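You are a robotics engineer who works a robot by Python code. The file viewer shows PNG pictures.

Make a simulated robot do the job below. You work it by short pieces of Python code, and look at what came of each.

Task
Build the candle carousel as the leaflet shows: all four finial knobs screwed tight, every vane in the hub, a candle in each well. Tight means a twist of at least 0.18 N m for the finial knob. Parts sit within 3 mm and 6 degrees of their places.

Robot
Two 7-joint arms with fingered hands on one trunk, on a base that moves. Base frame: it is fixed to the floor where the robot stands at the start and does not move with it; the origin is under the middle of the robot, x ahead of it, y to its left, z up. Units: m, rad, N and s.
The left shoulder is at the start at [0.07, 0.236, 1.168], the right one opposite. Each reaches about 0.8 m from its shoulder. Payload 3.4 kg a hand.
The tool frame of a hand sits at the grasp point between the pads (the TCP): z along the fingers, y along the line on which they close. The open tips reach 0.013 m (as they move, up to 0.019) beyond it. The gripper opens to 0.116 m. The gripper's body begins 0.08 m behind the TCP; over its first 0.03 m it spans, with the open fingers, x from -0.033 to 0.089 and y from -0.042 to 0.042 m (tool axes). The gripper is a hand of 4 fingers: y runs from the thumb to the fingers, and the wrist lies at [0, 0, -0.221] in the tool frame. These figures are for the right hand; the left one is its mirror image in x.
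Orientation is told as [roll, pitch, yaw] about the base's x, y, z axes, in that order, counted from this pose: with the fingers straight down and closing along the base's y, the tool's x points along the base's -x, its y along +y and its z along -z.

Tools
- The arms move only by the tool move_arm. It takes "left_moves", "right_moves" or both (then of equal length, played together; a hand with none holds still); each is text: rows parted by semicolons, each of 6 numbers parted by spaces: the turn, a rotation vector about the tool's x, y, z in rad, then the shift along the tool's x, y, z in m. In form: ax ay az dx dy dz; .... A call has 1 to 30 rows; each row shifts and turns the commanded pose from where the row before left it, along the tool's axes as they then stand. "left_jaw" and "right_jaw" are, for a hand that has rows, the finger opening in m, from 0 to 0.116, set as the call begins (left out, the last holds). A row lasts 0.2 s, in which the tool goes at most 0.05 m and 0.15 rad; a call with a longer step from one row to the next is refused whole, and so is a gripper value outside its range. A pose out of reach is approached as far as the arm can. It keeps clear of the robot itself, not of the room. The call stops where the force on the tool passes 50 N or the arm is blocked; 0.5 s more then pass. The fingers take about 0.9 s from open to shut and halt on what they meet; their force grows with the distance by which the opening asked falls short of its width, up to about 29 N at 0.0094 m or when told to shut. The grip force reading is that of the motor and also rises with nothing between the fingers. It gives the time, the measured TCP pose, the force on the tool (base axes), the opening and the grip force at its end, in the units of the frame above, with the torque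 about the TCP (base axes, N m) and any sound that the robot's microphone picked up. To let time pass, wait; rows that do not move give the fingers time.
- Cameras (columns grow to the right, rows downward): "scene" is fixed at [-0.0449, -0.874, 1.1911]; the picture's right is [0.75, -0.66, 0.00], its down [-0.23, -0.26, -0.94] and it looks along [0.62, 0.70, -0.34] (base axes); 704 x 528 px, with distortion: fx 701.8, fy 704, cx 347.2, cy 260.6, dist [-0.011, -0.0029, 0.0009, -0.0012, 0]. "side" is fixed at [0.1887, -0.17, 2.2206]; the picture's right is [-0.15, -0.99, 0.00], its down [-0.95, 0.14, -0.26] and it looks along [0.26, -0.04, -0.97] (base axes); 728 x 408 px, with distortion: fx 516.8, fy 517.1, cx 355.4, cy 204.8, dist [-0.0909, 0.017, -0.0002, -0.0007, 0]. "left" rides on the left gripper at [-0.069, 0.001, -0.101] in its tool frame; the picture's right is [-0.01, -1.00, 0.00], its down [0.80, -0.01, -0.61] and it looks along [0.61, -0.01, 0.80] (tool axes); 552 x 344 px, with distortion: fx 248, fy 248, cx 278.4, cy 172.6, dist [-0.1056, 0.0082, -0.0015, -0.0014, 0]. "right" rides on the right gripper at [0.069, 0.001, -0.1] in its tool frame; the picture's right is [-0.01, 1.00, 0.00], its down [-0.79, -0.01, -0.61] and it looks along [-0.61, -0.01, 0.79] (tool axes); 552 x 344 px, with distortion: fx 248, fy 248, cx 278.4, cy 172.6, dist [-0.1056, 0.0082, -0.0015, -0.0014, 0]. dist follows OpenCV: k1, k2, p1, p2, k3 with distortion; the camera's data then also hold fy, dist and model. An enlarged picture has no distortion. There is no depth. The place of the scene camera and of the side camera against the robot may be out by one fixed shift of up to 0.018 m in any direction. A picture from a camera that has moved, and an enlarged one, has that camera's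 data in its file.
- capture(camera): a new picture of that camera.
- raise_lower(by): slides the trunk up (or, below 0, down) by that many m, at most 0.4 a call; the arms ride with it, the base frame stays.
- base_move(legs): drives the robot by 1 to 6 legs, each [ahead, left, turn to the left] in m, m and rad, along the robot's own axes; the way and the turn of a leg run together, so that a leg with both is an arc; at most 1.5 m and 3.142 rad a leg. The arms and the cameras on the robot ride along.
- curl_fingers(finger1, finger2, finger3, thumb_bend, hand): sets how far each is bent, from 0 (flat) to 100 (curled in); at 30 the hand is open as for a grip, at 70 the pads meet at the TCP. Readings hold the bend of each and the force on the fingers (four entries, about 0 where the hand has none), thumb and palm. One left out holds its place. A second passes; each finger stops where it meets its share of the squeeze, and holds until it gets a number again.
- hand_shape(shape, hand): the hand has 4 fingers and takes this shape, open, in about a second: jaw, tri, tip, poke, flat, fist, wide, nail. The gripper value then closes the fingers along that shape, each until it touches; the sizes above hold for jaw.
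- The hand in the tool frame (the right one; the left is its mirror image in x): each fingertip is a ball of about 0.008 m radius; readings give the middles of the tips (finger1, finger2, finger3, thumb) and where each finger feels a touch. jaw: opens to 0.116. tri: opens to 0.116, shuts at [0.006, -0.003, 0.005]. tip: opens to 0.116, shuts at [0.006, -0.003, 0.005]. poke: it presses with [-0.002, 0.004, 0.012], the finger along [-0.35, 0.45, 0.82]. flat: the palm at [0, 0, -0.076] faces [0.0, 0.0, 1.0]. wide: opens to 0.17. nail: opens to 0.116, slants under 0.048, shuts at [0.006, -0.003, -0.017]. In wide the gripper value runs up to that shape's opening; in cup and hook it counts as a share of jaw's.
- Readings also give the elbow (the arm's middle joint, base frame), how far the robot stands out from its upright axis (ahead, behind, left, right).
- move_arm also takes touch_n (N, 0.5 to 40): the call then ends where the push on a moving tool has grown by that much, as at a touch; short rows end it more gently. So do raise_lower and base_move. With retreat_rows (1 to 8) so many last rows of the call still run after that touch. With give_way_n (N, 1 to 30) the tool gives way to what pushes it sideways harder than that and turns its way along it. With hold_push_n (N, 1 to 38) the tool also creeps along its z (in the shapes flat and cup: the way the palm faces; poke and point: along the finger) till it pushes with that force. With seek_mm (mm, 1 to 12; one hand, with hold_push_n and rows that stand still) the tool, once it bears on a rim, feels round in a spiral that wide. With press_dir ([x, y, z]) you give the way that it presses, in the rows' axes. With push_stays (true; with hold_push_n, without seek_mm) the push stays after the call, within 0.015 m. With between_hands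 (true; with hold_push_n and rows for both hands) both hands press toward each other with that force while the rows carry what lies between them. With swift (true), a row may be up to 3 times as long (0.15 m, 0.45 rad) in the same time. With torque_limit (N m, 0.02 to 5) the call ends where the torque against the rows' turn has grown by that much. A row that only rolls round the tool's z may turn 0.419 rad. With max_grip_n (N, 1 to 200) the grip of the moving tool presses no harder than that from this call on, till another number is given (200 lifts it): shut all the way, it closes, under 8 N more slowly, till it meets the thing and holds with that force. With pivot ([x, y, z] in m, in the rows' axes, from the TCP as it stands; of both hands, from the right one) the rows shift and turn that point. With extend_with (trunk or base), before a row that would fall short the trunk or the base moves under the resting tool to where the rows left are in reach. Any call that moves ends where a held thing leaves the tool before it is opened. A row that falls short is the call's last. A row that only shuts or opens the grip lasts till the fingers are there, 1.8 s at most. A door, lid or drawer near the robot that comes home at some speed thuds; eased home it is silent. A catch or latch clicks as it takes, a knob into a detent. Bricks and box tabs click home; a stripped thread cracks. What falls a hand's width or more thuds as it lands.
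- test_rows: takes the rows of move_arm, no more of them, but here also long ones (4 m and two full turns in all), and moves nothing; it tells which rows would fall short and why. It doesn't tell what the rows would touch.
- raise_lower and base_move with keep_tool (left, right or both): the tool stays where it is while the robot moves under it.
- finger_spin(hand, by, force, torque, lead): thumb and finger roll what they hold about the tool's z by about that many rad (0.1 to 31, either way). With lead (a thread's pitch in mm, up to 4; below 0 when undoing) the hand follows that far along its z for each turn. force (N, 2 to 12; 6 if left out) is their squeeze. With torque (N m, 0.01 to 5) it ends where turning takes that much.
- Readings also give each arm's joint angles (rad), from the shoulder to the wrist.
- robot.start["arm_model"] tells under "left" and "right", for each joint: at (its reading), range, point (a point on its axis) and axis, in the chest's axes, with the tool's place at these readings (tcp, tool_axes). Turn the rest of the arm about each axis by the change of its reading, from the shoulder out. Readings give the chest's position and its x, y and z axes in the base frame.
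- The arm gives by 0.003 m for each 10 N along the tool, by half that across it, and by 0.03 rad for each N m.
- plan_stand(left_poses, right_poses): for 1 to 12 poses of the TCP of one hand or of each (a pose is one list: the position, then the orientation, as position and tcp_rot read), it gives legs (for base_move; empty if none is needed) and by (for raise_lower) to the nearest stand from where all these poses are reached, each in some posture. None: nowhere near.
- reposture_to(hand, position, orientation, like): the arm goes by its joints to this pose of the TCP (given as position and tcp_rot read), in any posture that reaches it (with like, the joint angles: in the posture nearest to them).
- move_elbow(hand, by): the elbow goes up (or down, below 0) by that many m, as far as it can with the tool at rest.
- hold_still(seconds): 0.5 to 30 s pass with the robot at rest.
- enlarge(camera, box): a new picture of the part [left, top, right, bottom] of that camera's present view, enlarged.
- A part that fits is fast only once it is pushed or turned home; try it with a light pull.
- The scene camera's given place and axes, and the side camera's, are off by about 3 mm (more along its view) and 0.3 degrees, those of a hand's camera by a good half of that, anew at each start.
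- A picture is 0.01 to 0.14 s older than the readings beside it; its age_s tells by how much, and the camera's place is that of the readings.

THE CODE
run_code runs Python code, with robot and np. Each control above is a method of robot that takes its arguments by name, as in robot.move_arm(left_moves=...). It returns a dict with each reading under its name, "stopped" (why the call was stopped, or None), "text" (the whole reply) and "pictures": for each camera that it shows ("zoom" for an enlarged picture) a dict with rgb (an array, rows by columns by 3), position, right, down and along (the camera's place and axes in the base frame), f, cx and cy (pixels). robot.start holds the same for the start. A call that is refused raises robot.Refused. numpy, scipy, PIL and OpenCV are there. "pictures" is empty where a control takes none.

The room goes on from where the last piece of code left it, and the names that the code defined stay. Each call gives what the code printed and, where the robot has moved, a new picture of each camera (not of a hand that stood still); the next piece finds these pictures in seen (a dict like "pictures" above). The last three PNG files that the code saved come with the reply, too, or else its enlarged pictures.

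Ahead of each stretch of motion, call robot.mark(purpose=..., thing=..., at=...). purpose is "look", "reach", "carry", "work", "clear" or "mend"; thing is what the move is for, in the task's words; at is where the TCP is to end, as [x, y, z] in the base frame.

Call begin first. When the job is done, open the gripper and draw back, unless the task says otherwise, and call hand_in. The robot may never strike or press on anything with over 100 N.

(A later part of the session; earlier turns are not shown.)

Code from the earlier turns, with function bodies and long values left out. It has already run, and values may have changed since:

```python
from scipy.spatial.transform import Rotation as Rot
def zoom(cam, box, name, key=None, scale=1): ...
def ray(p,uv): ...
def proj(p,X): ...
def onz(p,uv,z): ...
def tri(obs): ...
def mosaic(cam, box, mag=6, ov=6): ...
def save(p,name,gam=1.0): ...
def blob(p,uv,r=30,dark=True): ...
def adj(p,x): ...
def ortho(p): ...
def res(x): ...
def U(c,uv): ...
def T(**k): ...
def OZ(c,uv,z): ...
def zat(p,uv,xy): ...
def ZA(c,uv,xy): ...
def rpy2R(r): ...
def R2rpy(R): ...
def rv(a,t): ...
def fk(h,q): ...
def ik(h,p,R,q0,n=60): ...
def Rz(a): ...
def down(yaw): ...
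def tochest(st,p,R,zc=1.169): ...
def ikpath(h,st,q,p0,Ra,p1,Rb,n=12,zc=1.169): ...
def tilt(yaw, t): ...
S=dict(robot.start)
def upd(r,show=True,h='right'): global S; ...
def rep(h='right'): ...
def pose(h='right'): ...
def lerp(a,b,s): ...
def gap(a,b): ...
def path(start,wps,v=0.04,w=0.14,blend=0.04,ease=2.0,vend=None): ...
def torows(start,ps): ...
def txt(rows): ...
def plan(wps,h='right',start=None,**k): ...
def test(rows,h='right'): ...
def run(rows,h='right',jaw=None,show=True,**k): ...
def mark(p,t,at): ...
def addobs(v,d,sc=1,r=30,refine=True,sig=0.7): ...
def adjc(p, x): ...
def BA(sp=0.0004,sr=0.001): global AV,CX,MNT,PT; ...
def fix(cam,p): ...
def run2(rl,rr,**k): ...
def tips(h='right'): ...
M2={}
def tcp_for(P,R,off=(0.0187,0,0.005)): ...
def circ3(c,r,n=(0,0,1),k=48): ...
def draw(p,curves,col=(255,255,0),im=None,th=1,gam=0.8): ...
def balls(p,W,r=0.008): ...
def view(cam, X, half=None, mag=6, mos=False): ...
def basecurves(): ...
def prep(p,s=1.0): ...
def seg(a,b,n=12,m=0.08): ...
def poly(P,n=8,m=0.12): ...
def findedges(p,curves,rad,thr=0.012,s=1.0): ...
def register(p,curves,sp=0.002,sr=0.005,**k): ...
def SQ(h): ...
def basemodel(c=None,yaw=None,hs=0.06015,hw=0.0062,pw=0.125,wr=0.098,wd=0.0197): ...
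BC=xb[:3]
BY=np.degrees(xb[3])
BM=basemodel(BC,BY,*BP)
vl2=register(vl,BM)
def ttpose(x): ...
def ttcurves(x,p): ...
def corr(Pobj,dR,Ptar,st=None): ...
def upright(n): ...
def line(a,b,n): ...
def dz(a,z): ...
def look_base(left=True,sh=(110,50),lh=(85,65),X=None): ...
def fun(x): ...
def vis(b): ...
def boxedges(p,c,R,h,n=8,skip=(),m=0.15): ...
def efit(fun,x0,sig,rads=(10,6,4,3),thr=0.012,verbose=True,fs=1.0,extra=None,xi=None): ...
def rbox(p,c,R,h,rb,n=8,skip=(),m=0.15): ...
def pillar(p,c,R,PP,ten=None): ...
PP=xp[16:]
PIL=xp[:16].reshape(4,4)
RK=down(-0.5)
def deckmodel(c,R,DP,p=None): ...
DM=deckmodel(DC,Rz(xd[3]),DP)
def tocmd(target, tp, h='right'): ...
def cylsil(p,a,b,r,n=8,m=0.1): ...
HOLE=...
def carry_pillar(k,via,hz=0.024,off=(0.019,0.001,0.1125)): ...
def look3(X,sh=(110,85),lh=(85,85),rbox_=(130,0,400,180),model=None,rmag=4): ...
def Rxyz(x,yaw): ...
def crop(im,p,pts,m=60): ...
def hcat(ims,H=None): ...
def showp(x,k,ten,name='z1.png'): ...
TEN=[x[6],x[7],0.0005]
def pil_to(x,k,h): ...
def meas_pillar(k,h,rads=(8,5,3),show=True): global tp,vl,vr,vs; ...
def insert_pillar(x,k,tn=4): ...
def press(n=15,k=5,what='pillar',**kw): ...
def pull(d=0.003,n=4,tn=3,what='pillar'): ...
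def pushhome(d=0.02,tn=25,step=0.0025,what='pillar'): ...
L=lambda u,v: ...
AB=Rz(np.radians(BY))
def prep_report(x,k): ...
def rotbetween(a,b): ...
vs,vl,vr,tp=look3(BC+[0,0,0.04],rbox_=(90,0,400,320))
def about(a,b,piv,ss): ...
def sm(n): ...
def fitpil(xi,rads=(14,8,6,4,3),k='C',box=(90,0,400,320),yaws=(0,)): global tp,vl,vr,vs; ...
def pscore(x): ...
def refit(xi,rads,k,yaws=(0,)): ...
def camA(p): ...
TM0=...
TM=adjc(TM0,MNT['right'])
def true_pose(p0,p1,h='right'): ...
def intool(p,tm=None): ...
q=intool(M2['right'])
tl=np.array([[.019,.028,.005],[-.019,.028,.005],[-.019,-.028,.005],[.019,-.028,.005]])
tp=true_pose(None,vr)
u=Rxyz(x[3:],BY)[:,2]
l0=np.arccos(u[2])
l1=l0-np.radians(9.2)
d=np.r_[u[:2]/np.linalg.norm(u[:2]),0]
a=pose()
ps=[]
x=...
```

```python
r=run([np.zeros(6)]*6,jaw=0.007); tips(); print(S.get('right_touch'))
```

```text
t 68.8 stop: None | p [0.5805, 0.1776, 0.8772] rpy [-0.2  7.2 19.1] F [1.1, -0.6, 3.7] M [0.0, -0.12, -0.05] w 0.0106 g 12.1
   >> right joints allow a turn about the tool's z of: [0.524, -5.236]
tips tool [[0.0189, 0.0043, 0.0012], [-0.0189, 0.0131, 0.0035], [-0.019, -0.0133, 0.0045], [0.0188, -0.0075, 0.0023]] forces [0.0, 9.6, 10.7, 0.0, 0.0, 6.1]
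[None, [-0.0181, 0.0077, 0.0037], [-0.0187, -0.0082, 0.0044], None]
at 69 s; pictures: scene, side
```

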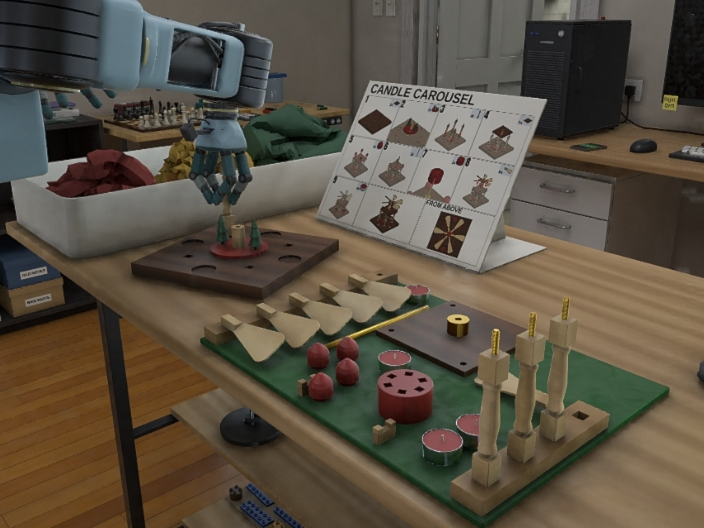

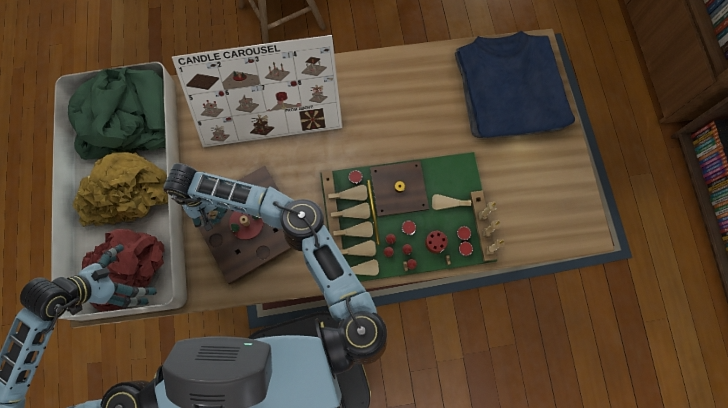

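```python
def pil_to(x,k,h):
    R=Rxyz(x[3:],BY); return tocmd(corr(x[:3],AB@R.T,HOLE[k]+[0,0,h],st=tp),tp)
a=pose(); t=dz(pil_to(x,'C',TEN[1]+0.004),0.002)
ps=[dz(a,0.002),dz(a,0.005)]+about(dz(a,0.005),t,(-0.021,0,0.07),sm(6))
mark('mend','pillar',t[0])
r=run(torows(a,ps)); tips()
x=fitpil(np.r_[HOLE['C']+[0,0,TEN[1]+0.004],0,0,0],rads=(20,14,8,6,4,3))
```

```text
t 70.9 stop: None | p [0.5832, 0.1659, 0.8794] rpy [ 0.   2.8 42.6] F [0.1, -0.5, -0.6] M [0.03, 0.0, -0.03] w 0.0105 g 11.6
   >> right joints allow a turn about the tool's z of: [0.873, -5.061]
tips tool [[0.0189, 0.0043, 0.0012], [-0.0189, 0.0131, 0.0035], [-0.019, -0.0133, 0.0045], [0.0178, -0.0068, 0.0022]] forces [0.1, 9.5, 9.5, 0.0, 0.1, 3.8]
fit n 95 med|r| 0.32 inl 0.84 x [ 0.0015  0.0018 -0.0011  0.0024  0.0003  0.002 ] sd [0.0004 0.0004 0.0002 0.0018 0.0021 0.0007]
[66. 54. 53.] [ 0.5989  0.1811  0.8178  0.0133 -0.0122  0.0289]
tip [1.7868 1.2961 4.9069] [ 0.7643 -0.7017  1.6584] axis in base axes [-0.0164 -0.0077  0.9998]
0.05 [-0.0202 -0.0006  0.0081]
0.06 [-0.0195 -0.0006 -0.0019]
0.07 [-0.0189 -0.0006 -0.0119]
0.141 [-0.0143 -0.0005 -0.0827]
corners [[ 7.6095  7.4667  5.0497]
 [-4.3839  7.1202  4.8503]
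 [-4.0359 -4.8744  4.7641]
 [ 7.9575 -4.5279  4.9636]]
at 71 s; pictures: scene, right, side, z1.png, z2.png
```

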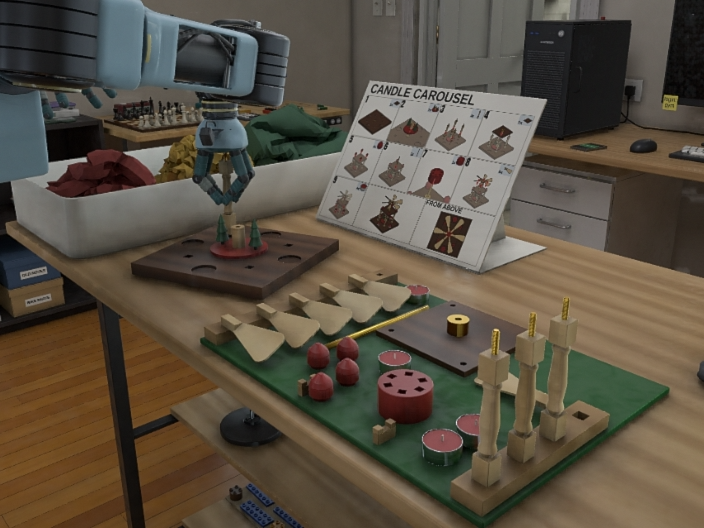

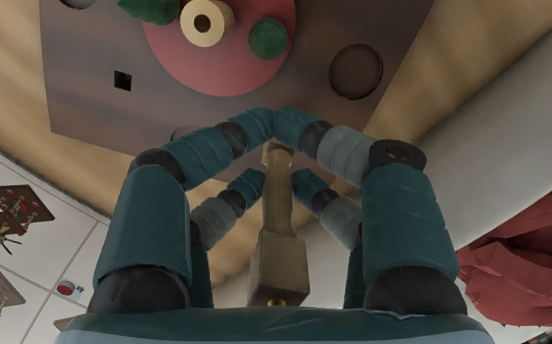

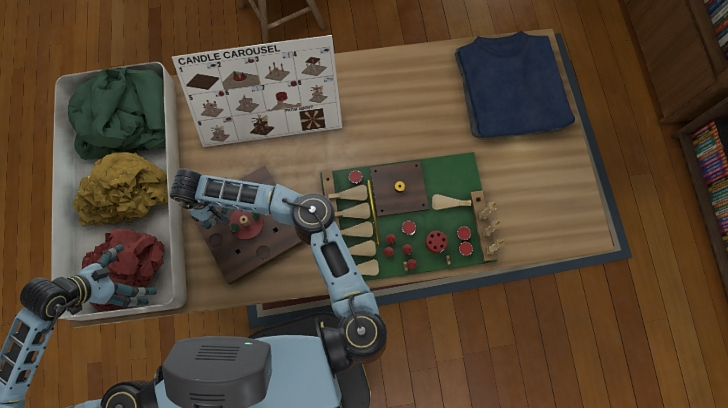

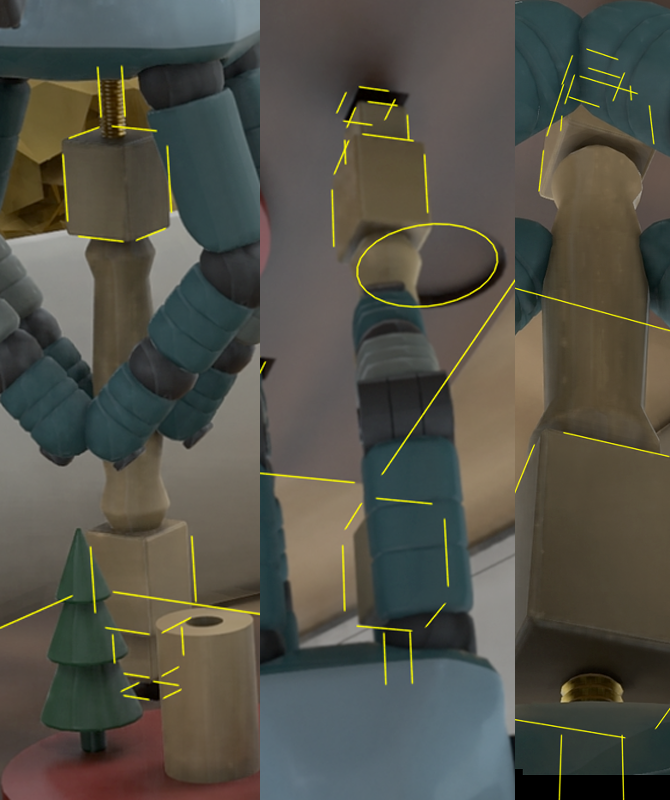

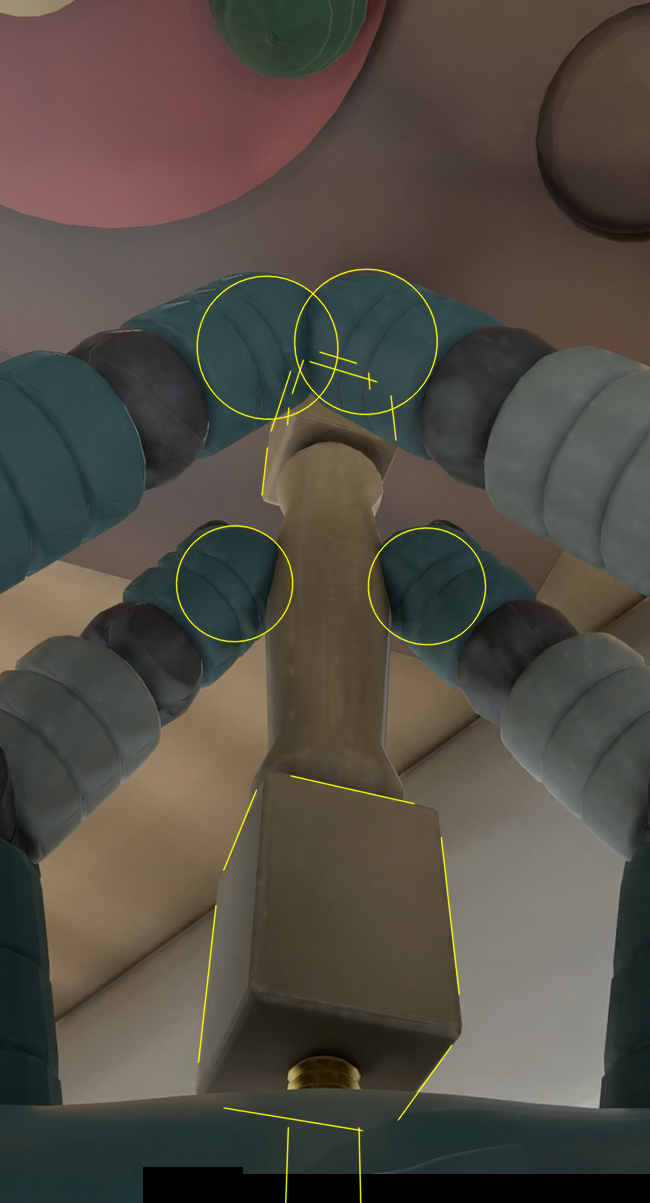

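```python
VLP={k:vl2[k] for k in('position','right','down','along')}
def look_base(left=True,sh=(110,50),lh=(85,65),X=None,model=None):
    X=BC if X is None else X
    vs=register(view('scene',X,half=sh),model or BM,sp=0.0002,sr=0.0003,rads=(4,3),verbose=False)
    vl=view('left',X,half=lh); vl['blur']=1.5; vl.update(VLP); vl=register(vl,model or BM,sp=0.0007,sr=0.0015,rads=(12,7,4,3))
    return vs,vl
x=fitpil(x,rads=(10,8,6,4,3)); save(draw(vl,BM),'z3.png')
```

```text
fit n 238 med|r| 0.33 inl 0.95 x [ 0.      0.0004  0.0001 -0.0003  0.0002 -0.0004] sd [0.0003 0.0002 0.0003 0.0006 0.0007 0.0006]
fit n 94 med|r| 0.3 inl 0.88 x [ 0.0015  0.0018 -0.0011  0.0024  0.0001  0.002 ] sd [0.0004 0.0004 0.0002 0.0017 0.002  0.0007]
[77. 67. 46.] [0.5969 0.1798 0.8178 0.0006 0.0061 0.0354]
tip [-0.8195  0.7988  4.8806] [0.036  0.3478 2.031 ] axis in base axes [ 0.0054 -0.0029  1.    ]
0.05 [-0.0189 -0.0004  0.0082]
0.06 [-0.0185 -0.0004 -0.0018]
0.07 [-0.0181 -0.0004 -0.0118]
0.141 [-0.0151 -0.0006 -0.0828]
corners [[ 4.9641  7.0076  4.8676]
 [-7.0282  6.5823  4.9307]
 [-6.603  -5.4101  4.8937]
 [ 5.3893 -4.9848  4.8305]]
at 71 s; pictures: z1.png, z2.png, z3.png
```

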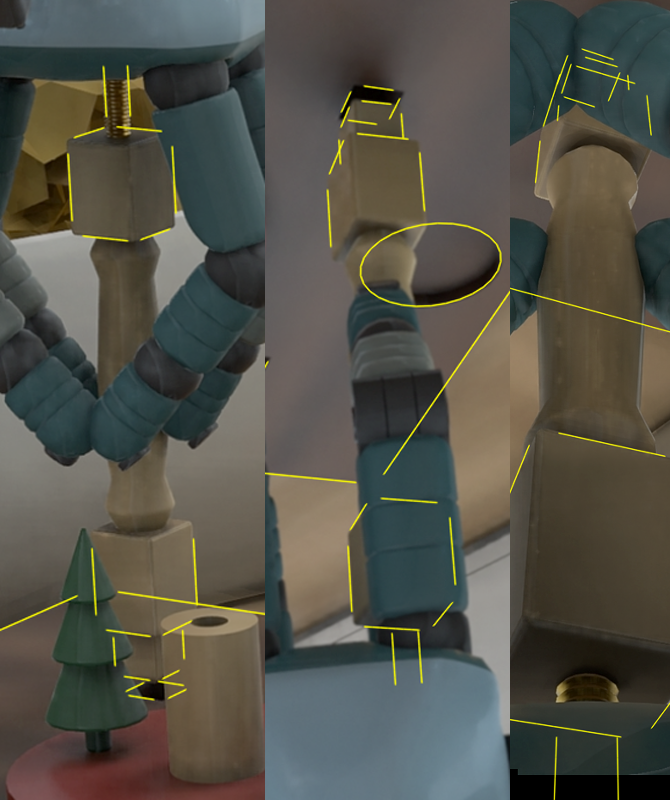

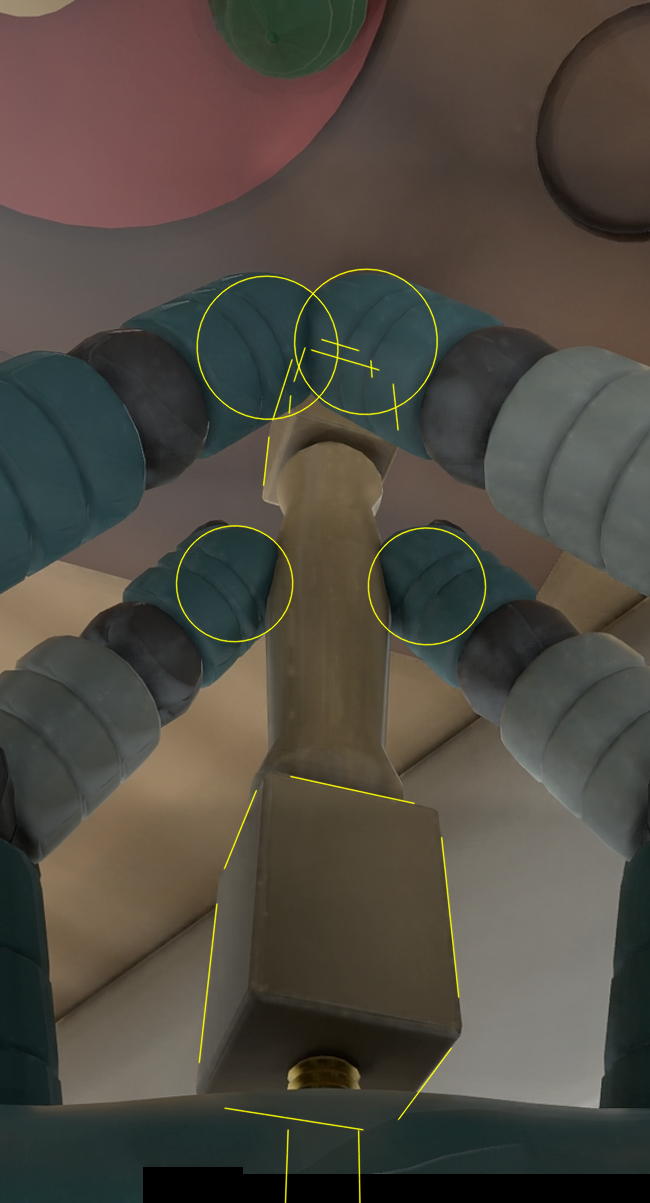

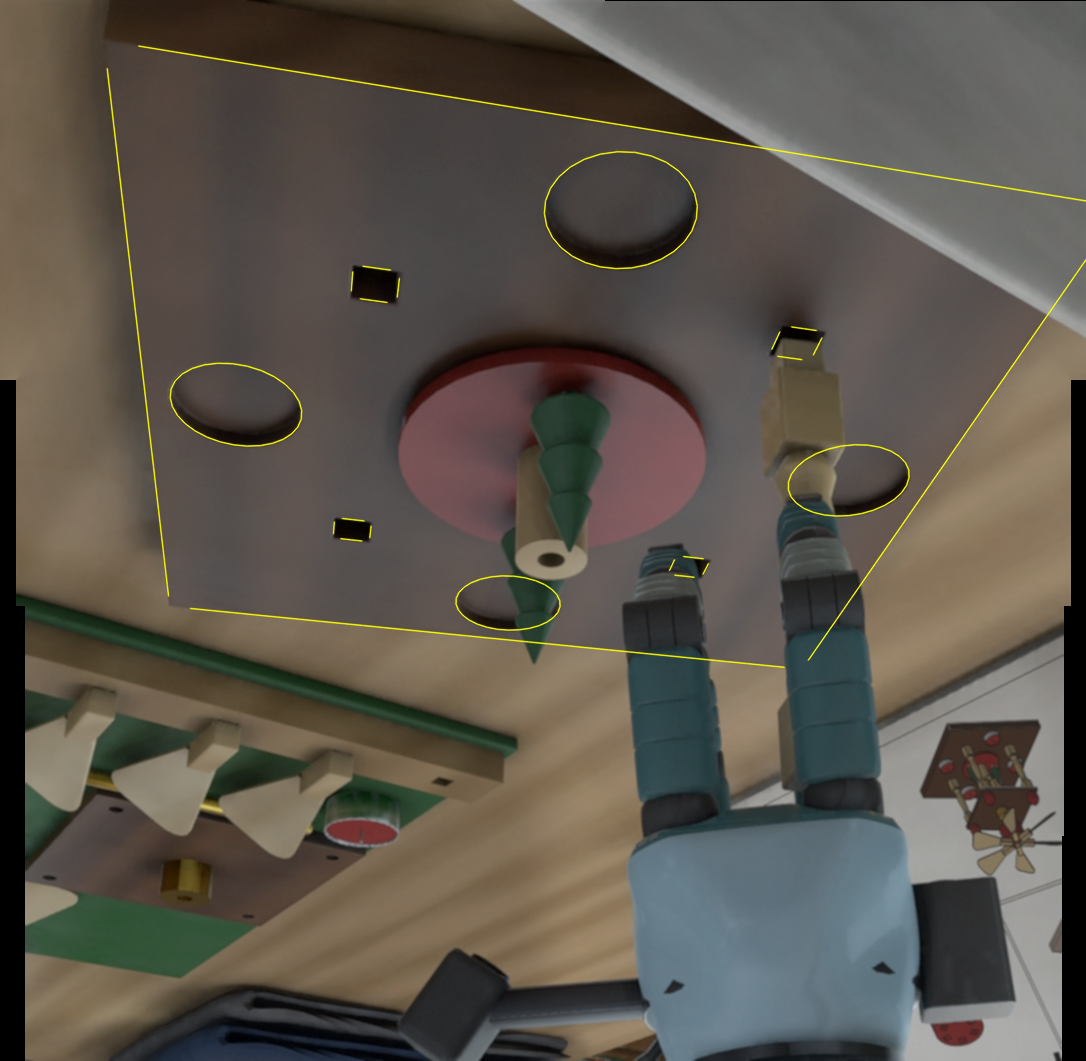

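```python
def insert_pillar(x,k,tn=4,purpose='carry'):
    a=pil_to(x,k,TEN[1]+0.0012)
    ps=line(pose(),a,3)+line(a,dz(a,-0.003),3)+line(dz(a,-0.003),dz(a,-0.0155),6)
    mark(purpose,'pillar',dz(a,-0.0134)[0]); z0=pose()[0][2]
    r=run(torows(pose(),ps),touch_n=tn); print('went down',z0-pose()[0][2],'of',x[2]-HOLE[k][2]); tips()
x[5]*=0.85
insert_pillar(x,'C',3,'mend')
```

```text
t 74.1 stop: stopped in row 12 (right hand): the force on the tool changed by as much as was asked; the commanded pose now lies on the row's line, as far along as the tool got | p [0.5826, 0.1658, 0.8616] rpy [-0.5  2.3 40.7] F [0.0, -0.3, -0.1] M [0.04, 0.01, 0.01] w 0.0105 g 11.6
   >> right joints allow a turn about the tool's z of: [0.873, -5.061] / stopped in row 12 (right hand): the force on the tool changed by as much as was asked; the commanded pose now lies on the row's line, as far along as the tool got
went down 0.017799999999999927 of 0.017090502454084167
tips tool [[0.0189, 0.0043, 0.0012], [-0.0189, 0.0131, 0.0035], [-0.019, -0.0133, 0.0045], [0.0178, -0.0068, 0.0022]] forces [0.0, 9.8, 9.8, 0.0, 0.0, 3.7]
at 74 s; pictures: scene, right, side
```

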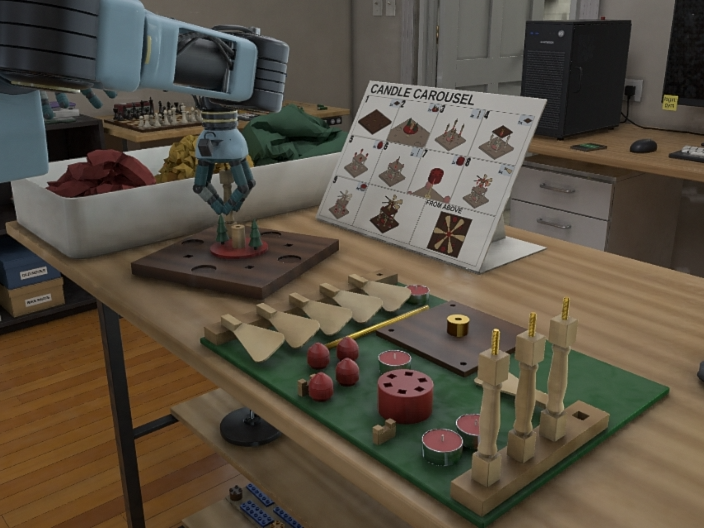

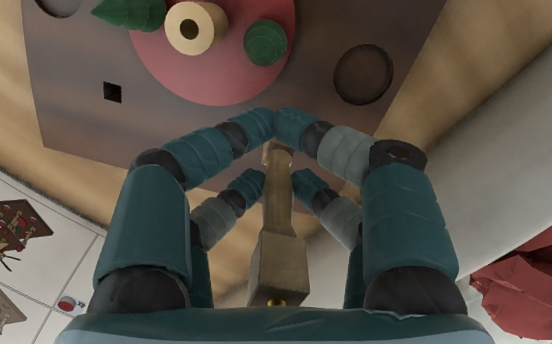

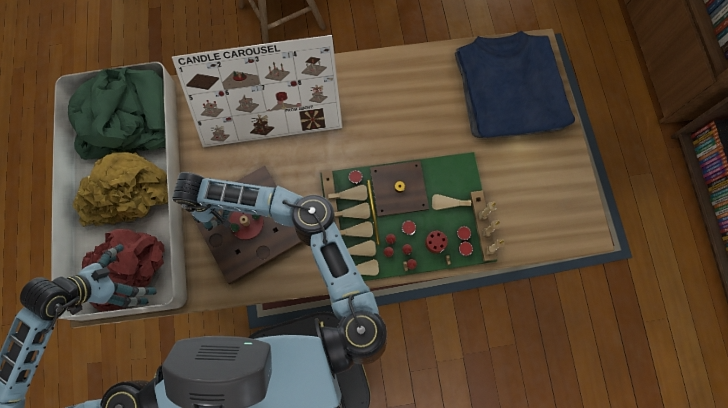

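```python
r=pushhome(0.022,25,step=0.002); tips()
r=pull(d=0.004,n=4,tn=3); tips()
x=fitpil(np.r_[HOLE['C']+[0,0,0.001],0,0,0],rads=(14,8,6,4,3))
```

```text
t 76.3 stop: stopped in row 8 (right hand): the force on the tool changed by as much as was asked; the commanded pose now lies on the row's line, as far along as the tool got | p [0.5833, 0.1672, 0.8617] rpy [-0.5  1.8 40.7] F [-0.6, -0.3, 4.3] M [0.02, 0.01, 0.0] w 0.0106 g 12.0
   >> right joints allow a turn about the tool's z of: [0.873, -5.061] / stopped in row 8 (right hand): the force on the tool changed by as much as was asked; the commanded pose now lies on the row's line, as far along as the tool got
sank -9.999999999998899e-05
tips tool [[0.0189, 0.0043, 0.0012], [-0.0189, 0.0131, 0.0035], [-0.0184, -0.0143, 0.0042], [0.0178, -0.0068, 0.0022]] forces [0.0, 10.7, 10.5, 0.1, 0.0, 6.2]
t 77.7 stop: None | p [0.583, 0.1652, 0.8631] rpy [-0.6  2.5 40.7] F [0.0, 0.3, 0.0] M [0.0, -0.02, 0.02] w 0.0106 g 11.8
   >> right joints allow a turn about the tool's z of: [0.873, -5.061]
rose 0.0013999999999999568 [0.41, 0.59, -0.26]
tips tool [[0.0189, 0.0043, 0.0012], [-0.0189, 0.0131, 0.0035], [-0.0184, -0.0143, 0.0042], [0.0178, -0.0068, 0.0022]] forces [0.0, 10.2, 9.9, 0.0, 0.0, 4.1]
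fit n 229 med|r| 0.34 inl 0.96 x [ 0.0001  0.0006  0.0001 -0.      0.     -0.0005] sd [0.0003 0.0002 0.0004 0.0006 0.0007 0.0006]
fit n 92 med|r| 0.36 inl 0.77 x [ 0.0016  0.0009 -0.0013  0.0019  0.0006  0.003 ] sd [0.0004 0.0003 0.0002 0.0017 0.0019 0.0009]
[51. 53. 54.] [ 0.5978  0.1789  0.802  -0.001   0.0013  0.0103]
tip [ -0.2843  -0.3837 -10.9109] [-0.0586  0.0723  0.5898] axis in base axes [0.0016 0.0005 1.    ]
0.05 [-0.019  -0.0001  0.0083]
0.06 [-0.0186 -0.0002 -0.0017]
0.07 [-0.0182 -0.0003 -0.0117]
0.141 [-0.0152 -0.0007 -0.0826]
corners [[  5.6536   5.6777 -10.923 ]
 [ -6.3457   5.5542 -10.9042]
 [ -6.2222  -6.4452 -10.8989]
 [  5.7772  -6.3217 -10.9176]]
at 78 s; pictures: scene, side, z1.png, z2.png
```

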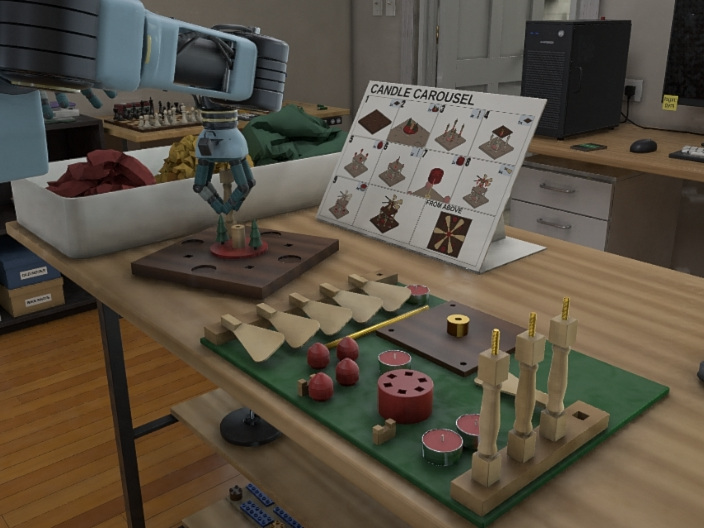

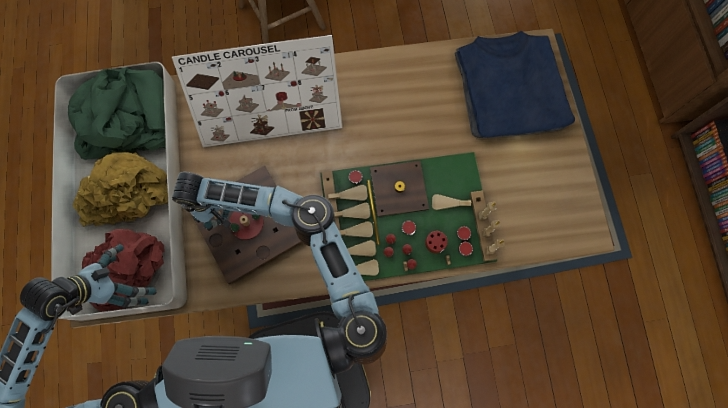

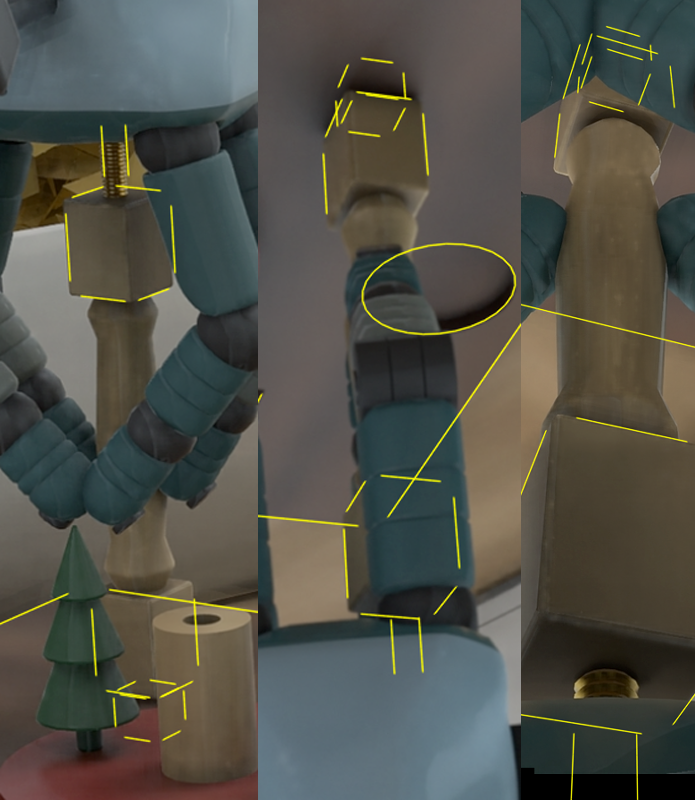

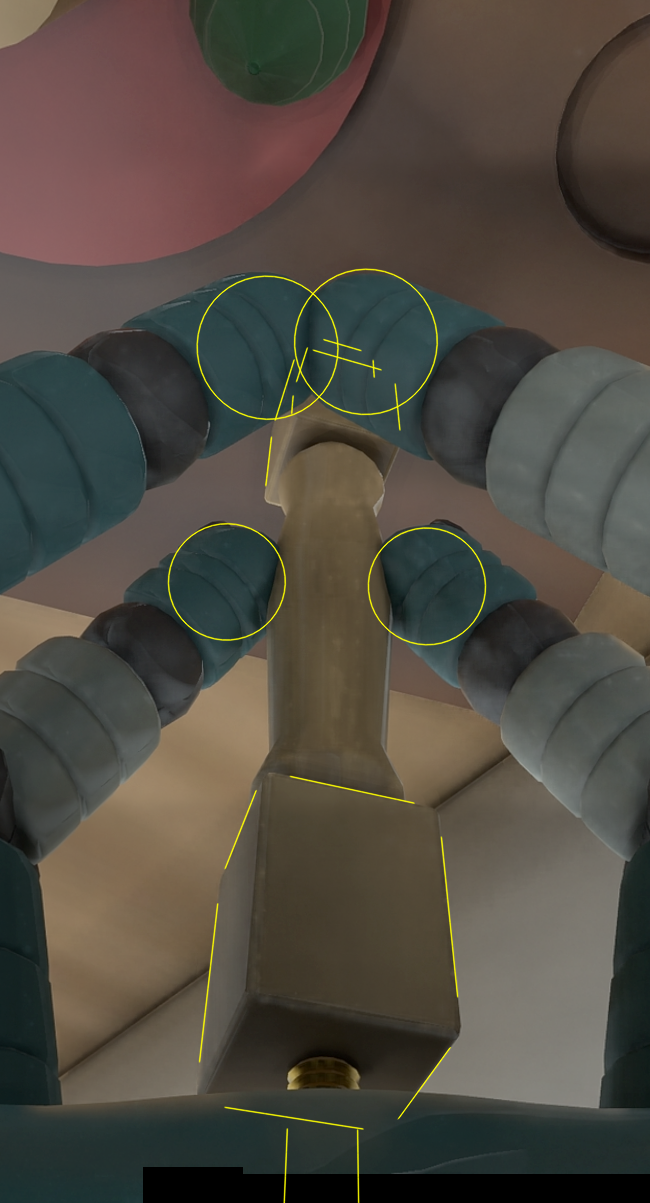

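```python
a=pose(); mark('carry','pillar',a[0]-[0,0,0.0015])
r=run(torows(a,line(a,dz(a,-0.002),2)),touch_n=2,show=False)
def to_pillar(i,rise):
    p,R=pose(); g=tcp_for([PIL[i,0],PIL[i,1],0.9125],RK,(0.019,0,0.004))
    rows=[np.zeros(6)]*2+plan([(p+[0,0,rise],R,0.015),((p+g)/2*[1,1,0]+[0,0,0.995],down(10)),(g+[0,0,0.07],RK,0.02),(g+[0,0,0.045],RK)],blend=0.1)
    mark('reach','pillar',g+[0,0,0.045]); return run(rows,jaw=0.04)
r=to_pillar(2,0.118)
def over_pillar(i,rest):
    global tp,vr
    vr0=fix('right',mosaic('right',[240,0,545,170],mag=4))
    cur=DM+sum([pillar(vr0,PIL[j,:3],Rz(-0.009),PP) for j in rest],[])
    vr=register(vr0,cur,rads=(18,12,8,5,3),thr=0.008); tp=true_pose(None,vr); print('true-read',tp[0]-pose()[0])
    save(draw(vr,cur),'z1.png')
over_pillar(2,(1,2))
```

```text
t 85.5 stop: None | p [0.5035, -0.5604, 0.9576] rpy [ 0.2  0.4 -0.6] F [-0.1, 0.6, 0.5] M [0.01, 0.02, 0.01] w 0.0408 g 0.0
   >> right joints allow a turn about the tool's z of: [1.571, -4.189]
fit n 177 med|r| 0.18 inl 0.92 x [ 0.0017 -0.0019 -0.0018 -0.0012  0.001   0.0015] sd [0.0001 0.0001 0.0002 0.0006 0.0008 0.0005]
true-read [-0.001  -0.001  -0.0006]
at 86 s; pictures: scene, right, side, z1.png
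```

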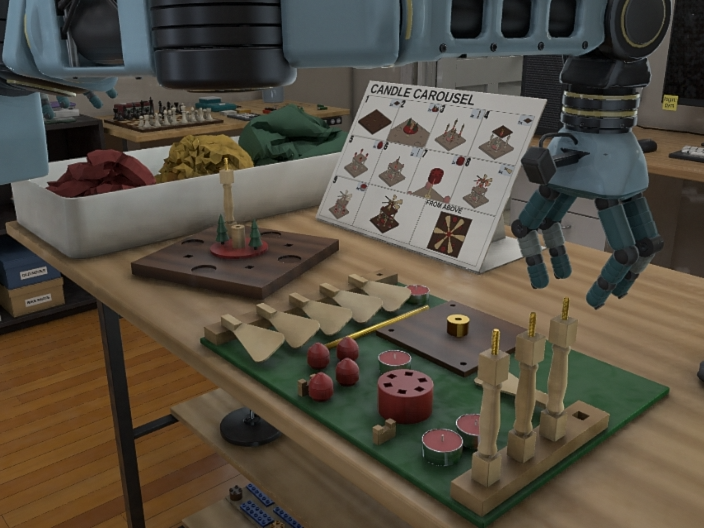

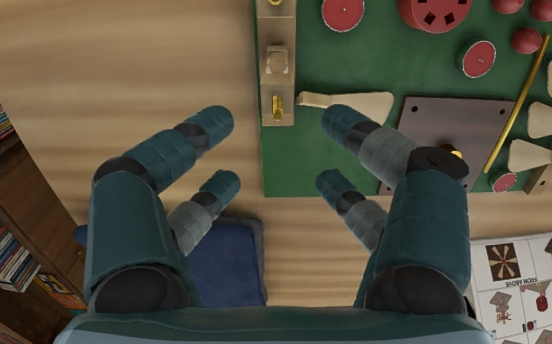

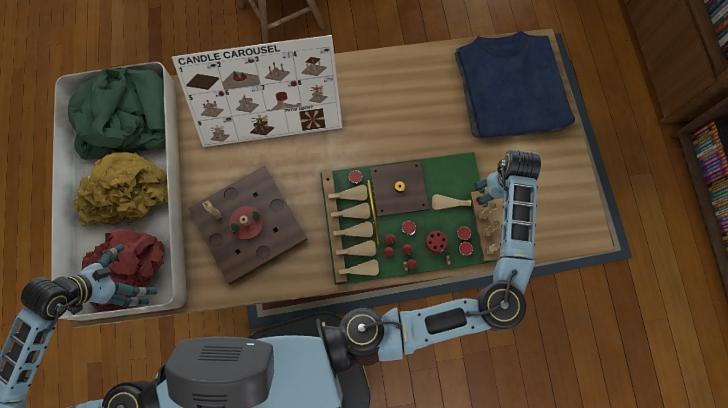

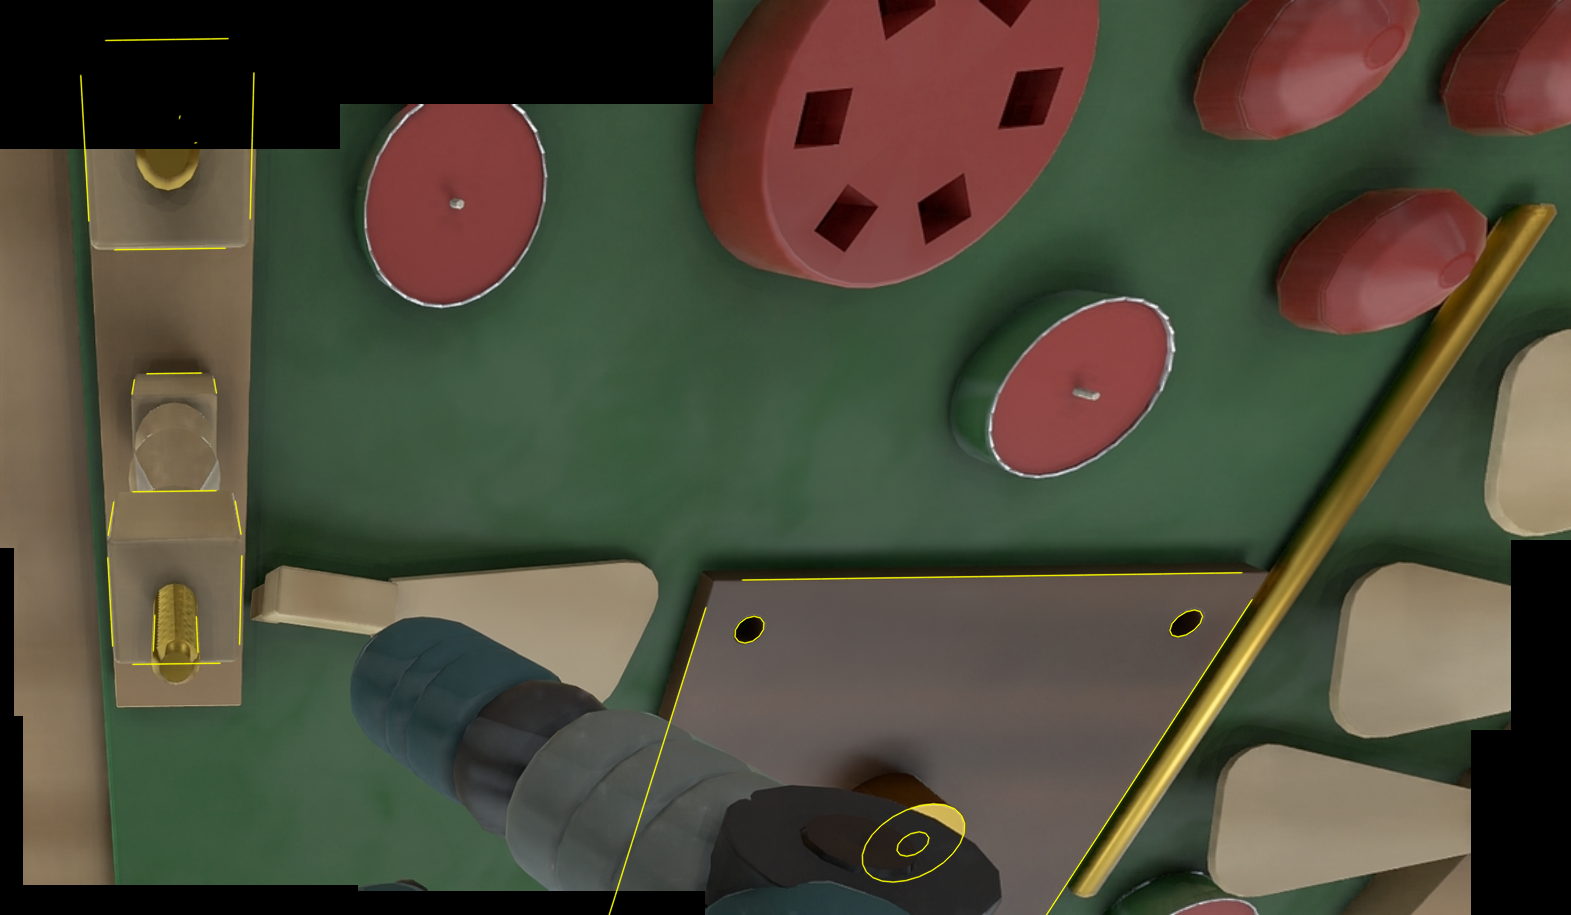

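```python
def grip(jaw,maxg,want=None,n=7,fingers=(0,4)):
    r=run([np.zeros(6)]*n,jaw=jaw,max_grip_n=maxg,show=False)
    want=want or 0.6*maxg
    for _ in range(5):
        if min(S['right_finger forces'][i] for i in fingers)>want: break
        upd(robot.hold_still(seconds=0.5),False)
    rep(); tips(); return min(S['right_finger forces'][i] for i in fingers)>want
def take_pillar(i):
    g=(tcp_for([PIL[i,0],PIL[i,1],0.9125],RK,(0.019,0,0.004)),RK); t=tocmd(g,tp)
    mark('reach','pillar',t[0])
    run(plan([(t[0]+[0,0,0.022],t[1]),t],v=0.02,blend=0.012),jaw=0.03,show=False)
    return grip(0.004,18)
def go_pillar(k,via=[]):
    rows,hov=carry_pillar(k,via,hz=0.021,off=(0.019,0.0,0.1125))
    mark('carry','pillar',hov); run(rows)
if take_pillar(2):
    go_pillar('D')
    x=meas_pillar('D',(0.019,0,0.1125),rads=(22,14,8,5,3))
```

```text
t 89.6 stop: None | p [0.5037, -0.56, 0.9178] rpy [-0.3 -0.3 -0.6] F [-0.1, 0.4, 0.3] M [0.07, -0.01, -0.02] w 0.0132 g 17.5
   >> right joints allow a turn about the tool's z of: [1.571, -4.189]
tips tool [[0.0187, 0.0142, 0.0042], [-0.0188, 0.005, 0.0002], [-0.0201, -0.0051, 0.0006], [0.0178, -0.0133, 0.0039]] forces [16.8, 0.0, 0.1, 0.0, 16.7, 0.0]
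t 95.9 stop: None | p [0.66, 0.0754, 0.9343] rpy [-0.1 -0.2 22.2] F [-0.5, -1.2, 0.4] M [0.01, -0.04, -0.05] w 0.0131 g 18.3
   >> right joints allow a turn about the tool's z of: [0.873, -5.061]
fit n 231 med|r| 0.3 inl 0.95 x [ 0.0001  0.0003 -0.0002 -0.0001  0.0002 -0.0003] sd [0.0003 0.0002 0.0003 0.0006 0.0007 0.0006]
fit n 60 med|r| 0.44 inl 0.88 x [ 0.0024  0.0004 -0.0015  0.0019  0.0003 -0.0003] sd [0.0009 0.0009 0.0004 0.0033 0.004  0.0016]
fit n 299 med|r| 0.42 inl 0.89 x [ 0.6445  0.0668  0.8215 -0.0186 -0.0081  0.0042] sd [0.0001 0.0001 0.0001 0.0007 0.0008 0.0057]
block [ 0.7058 -1.2895 20.8595] tip [ 0.8045 -1.5171  8.652 ] deg [-1.0678 -0.4635  0.2404] true-read [ 1.3232  0.2543 -0.947 ] in tool [ 0.0192 -0.0021  0.1118]
at 96 s; pictures: scene, right, side, z1.png
```

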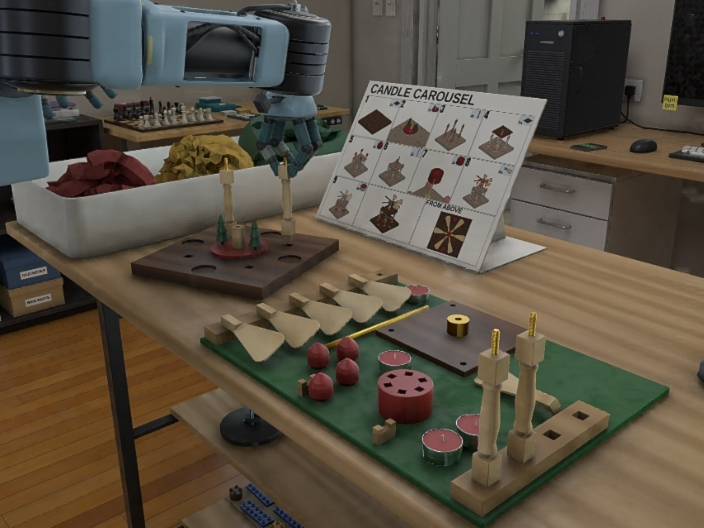

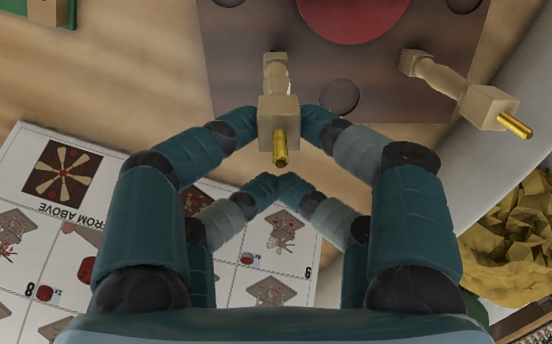

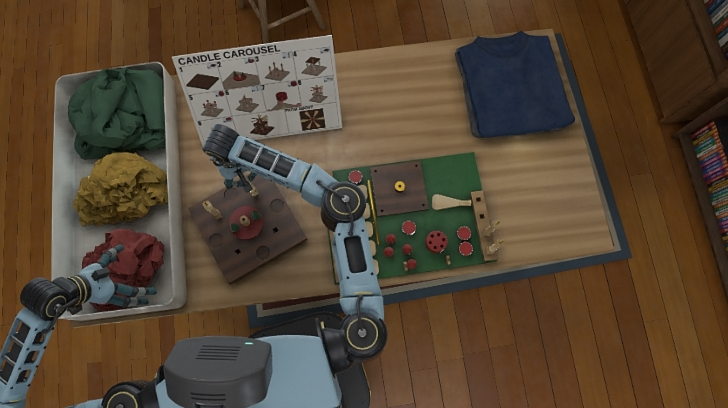

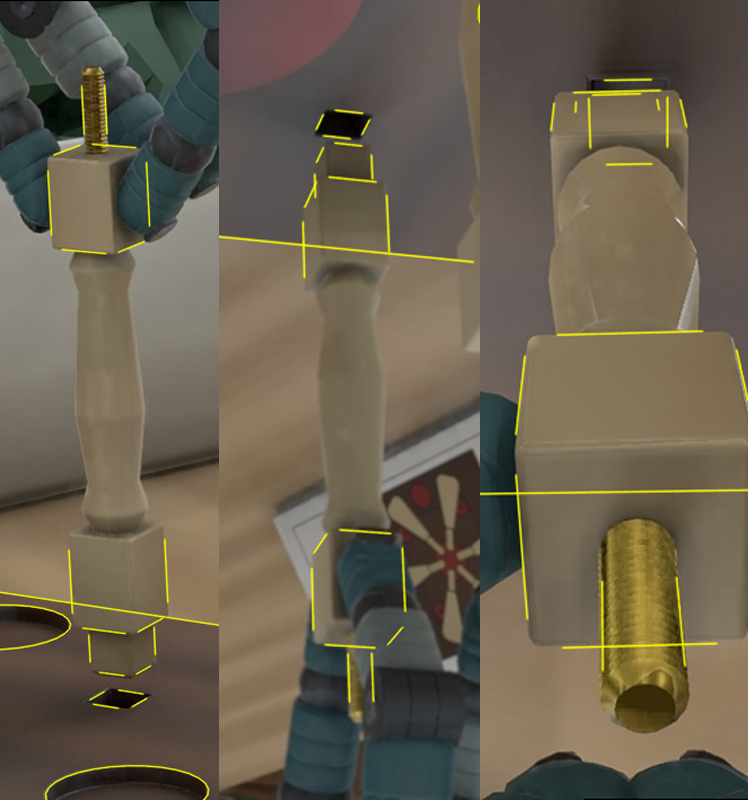

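```python
def place_pillar(x,k):
    a=pil_to(x,k,TEN[1]+0.0028); mark('carry','pillar',a[0])
    run(plan([a],v=0.005,w=0.02,ease=1),show=False)
    x=meas_pillar(k,TEN[1]+0.0028,rads=(10,7,5,3))
    if np.linalg.norm((x[:3]-HOLE[k])[:2])<0.002: insert_pillar(x,k,4)
    return x
x=place_pillar(x,'D')
```

```text
fit n 226 med|r| 0.27 inl 0.97 x [ 0.      0.0004 -0.0003 -0.0002  0.0001 -0.0002] sd [0.0003 0.0002 0.0003 0.0006 0.0007 0.0006]
fit n 71 med|r| 0.43 inl 0.8 x [ 0.0017  0.0004 -0.0017  0.0022  0.0005  0.0018] sd [0.0009 0.0008 0.0004 0.0032 0.0038 0.0011]
fit n 301 med|r| 0.4 inl 0.88 x [ 0.6439  0.068   0.8164 -0.0008  0.0009  0.0041] sd [0.0001 0.0001 0.0001 0.0007 0.0007 0.0057]
block [ 0.1058 -0.133  15.7143] tip [ 0.0951 -0.1422  3.5042] deg [-0.0431  0.0505  0.2347] true-read [-0.0307  0.8542 -1.3529] in tool [ 0.0192 -0.0021  0.1116]
t 100.3 stop: stopped in row 12 (right hand): the force on the tool changed by as much as was asked; the commanded pose now lies on the row's line, as far along as the tool got | p [0.6607, 0.0741, 0.9159] rpy [ 1.1  0.  22.2] F [-0.3, -0.6, 1.4] M [-0.03, 0.04, 0.0] w 0.0123 g 18.0
   >> right joints allow a turn about the tool's z of: [0.873, -5.061] / stopped in row 12 (right hand): the force on the tool changed by as much as was asked; the commanded pose now lies on the row's line, as far along as the tool got
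went down 0.013499999999999956 of 0.01571425135990534
tips tool [[0.0187, 0.0142, 0.0042], [-0.0188, 0.005, 0.0002], [-0.0201, -0.0051, 0.0006], [0.0178, -0.0133, 0.0039]] forces [17.0, 0.0, 0.0, 0.1, 17.2, 0.0]
at 100 s; pictures: scene, right, side, z1.png
```

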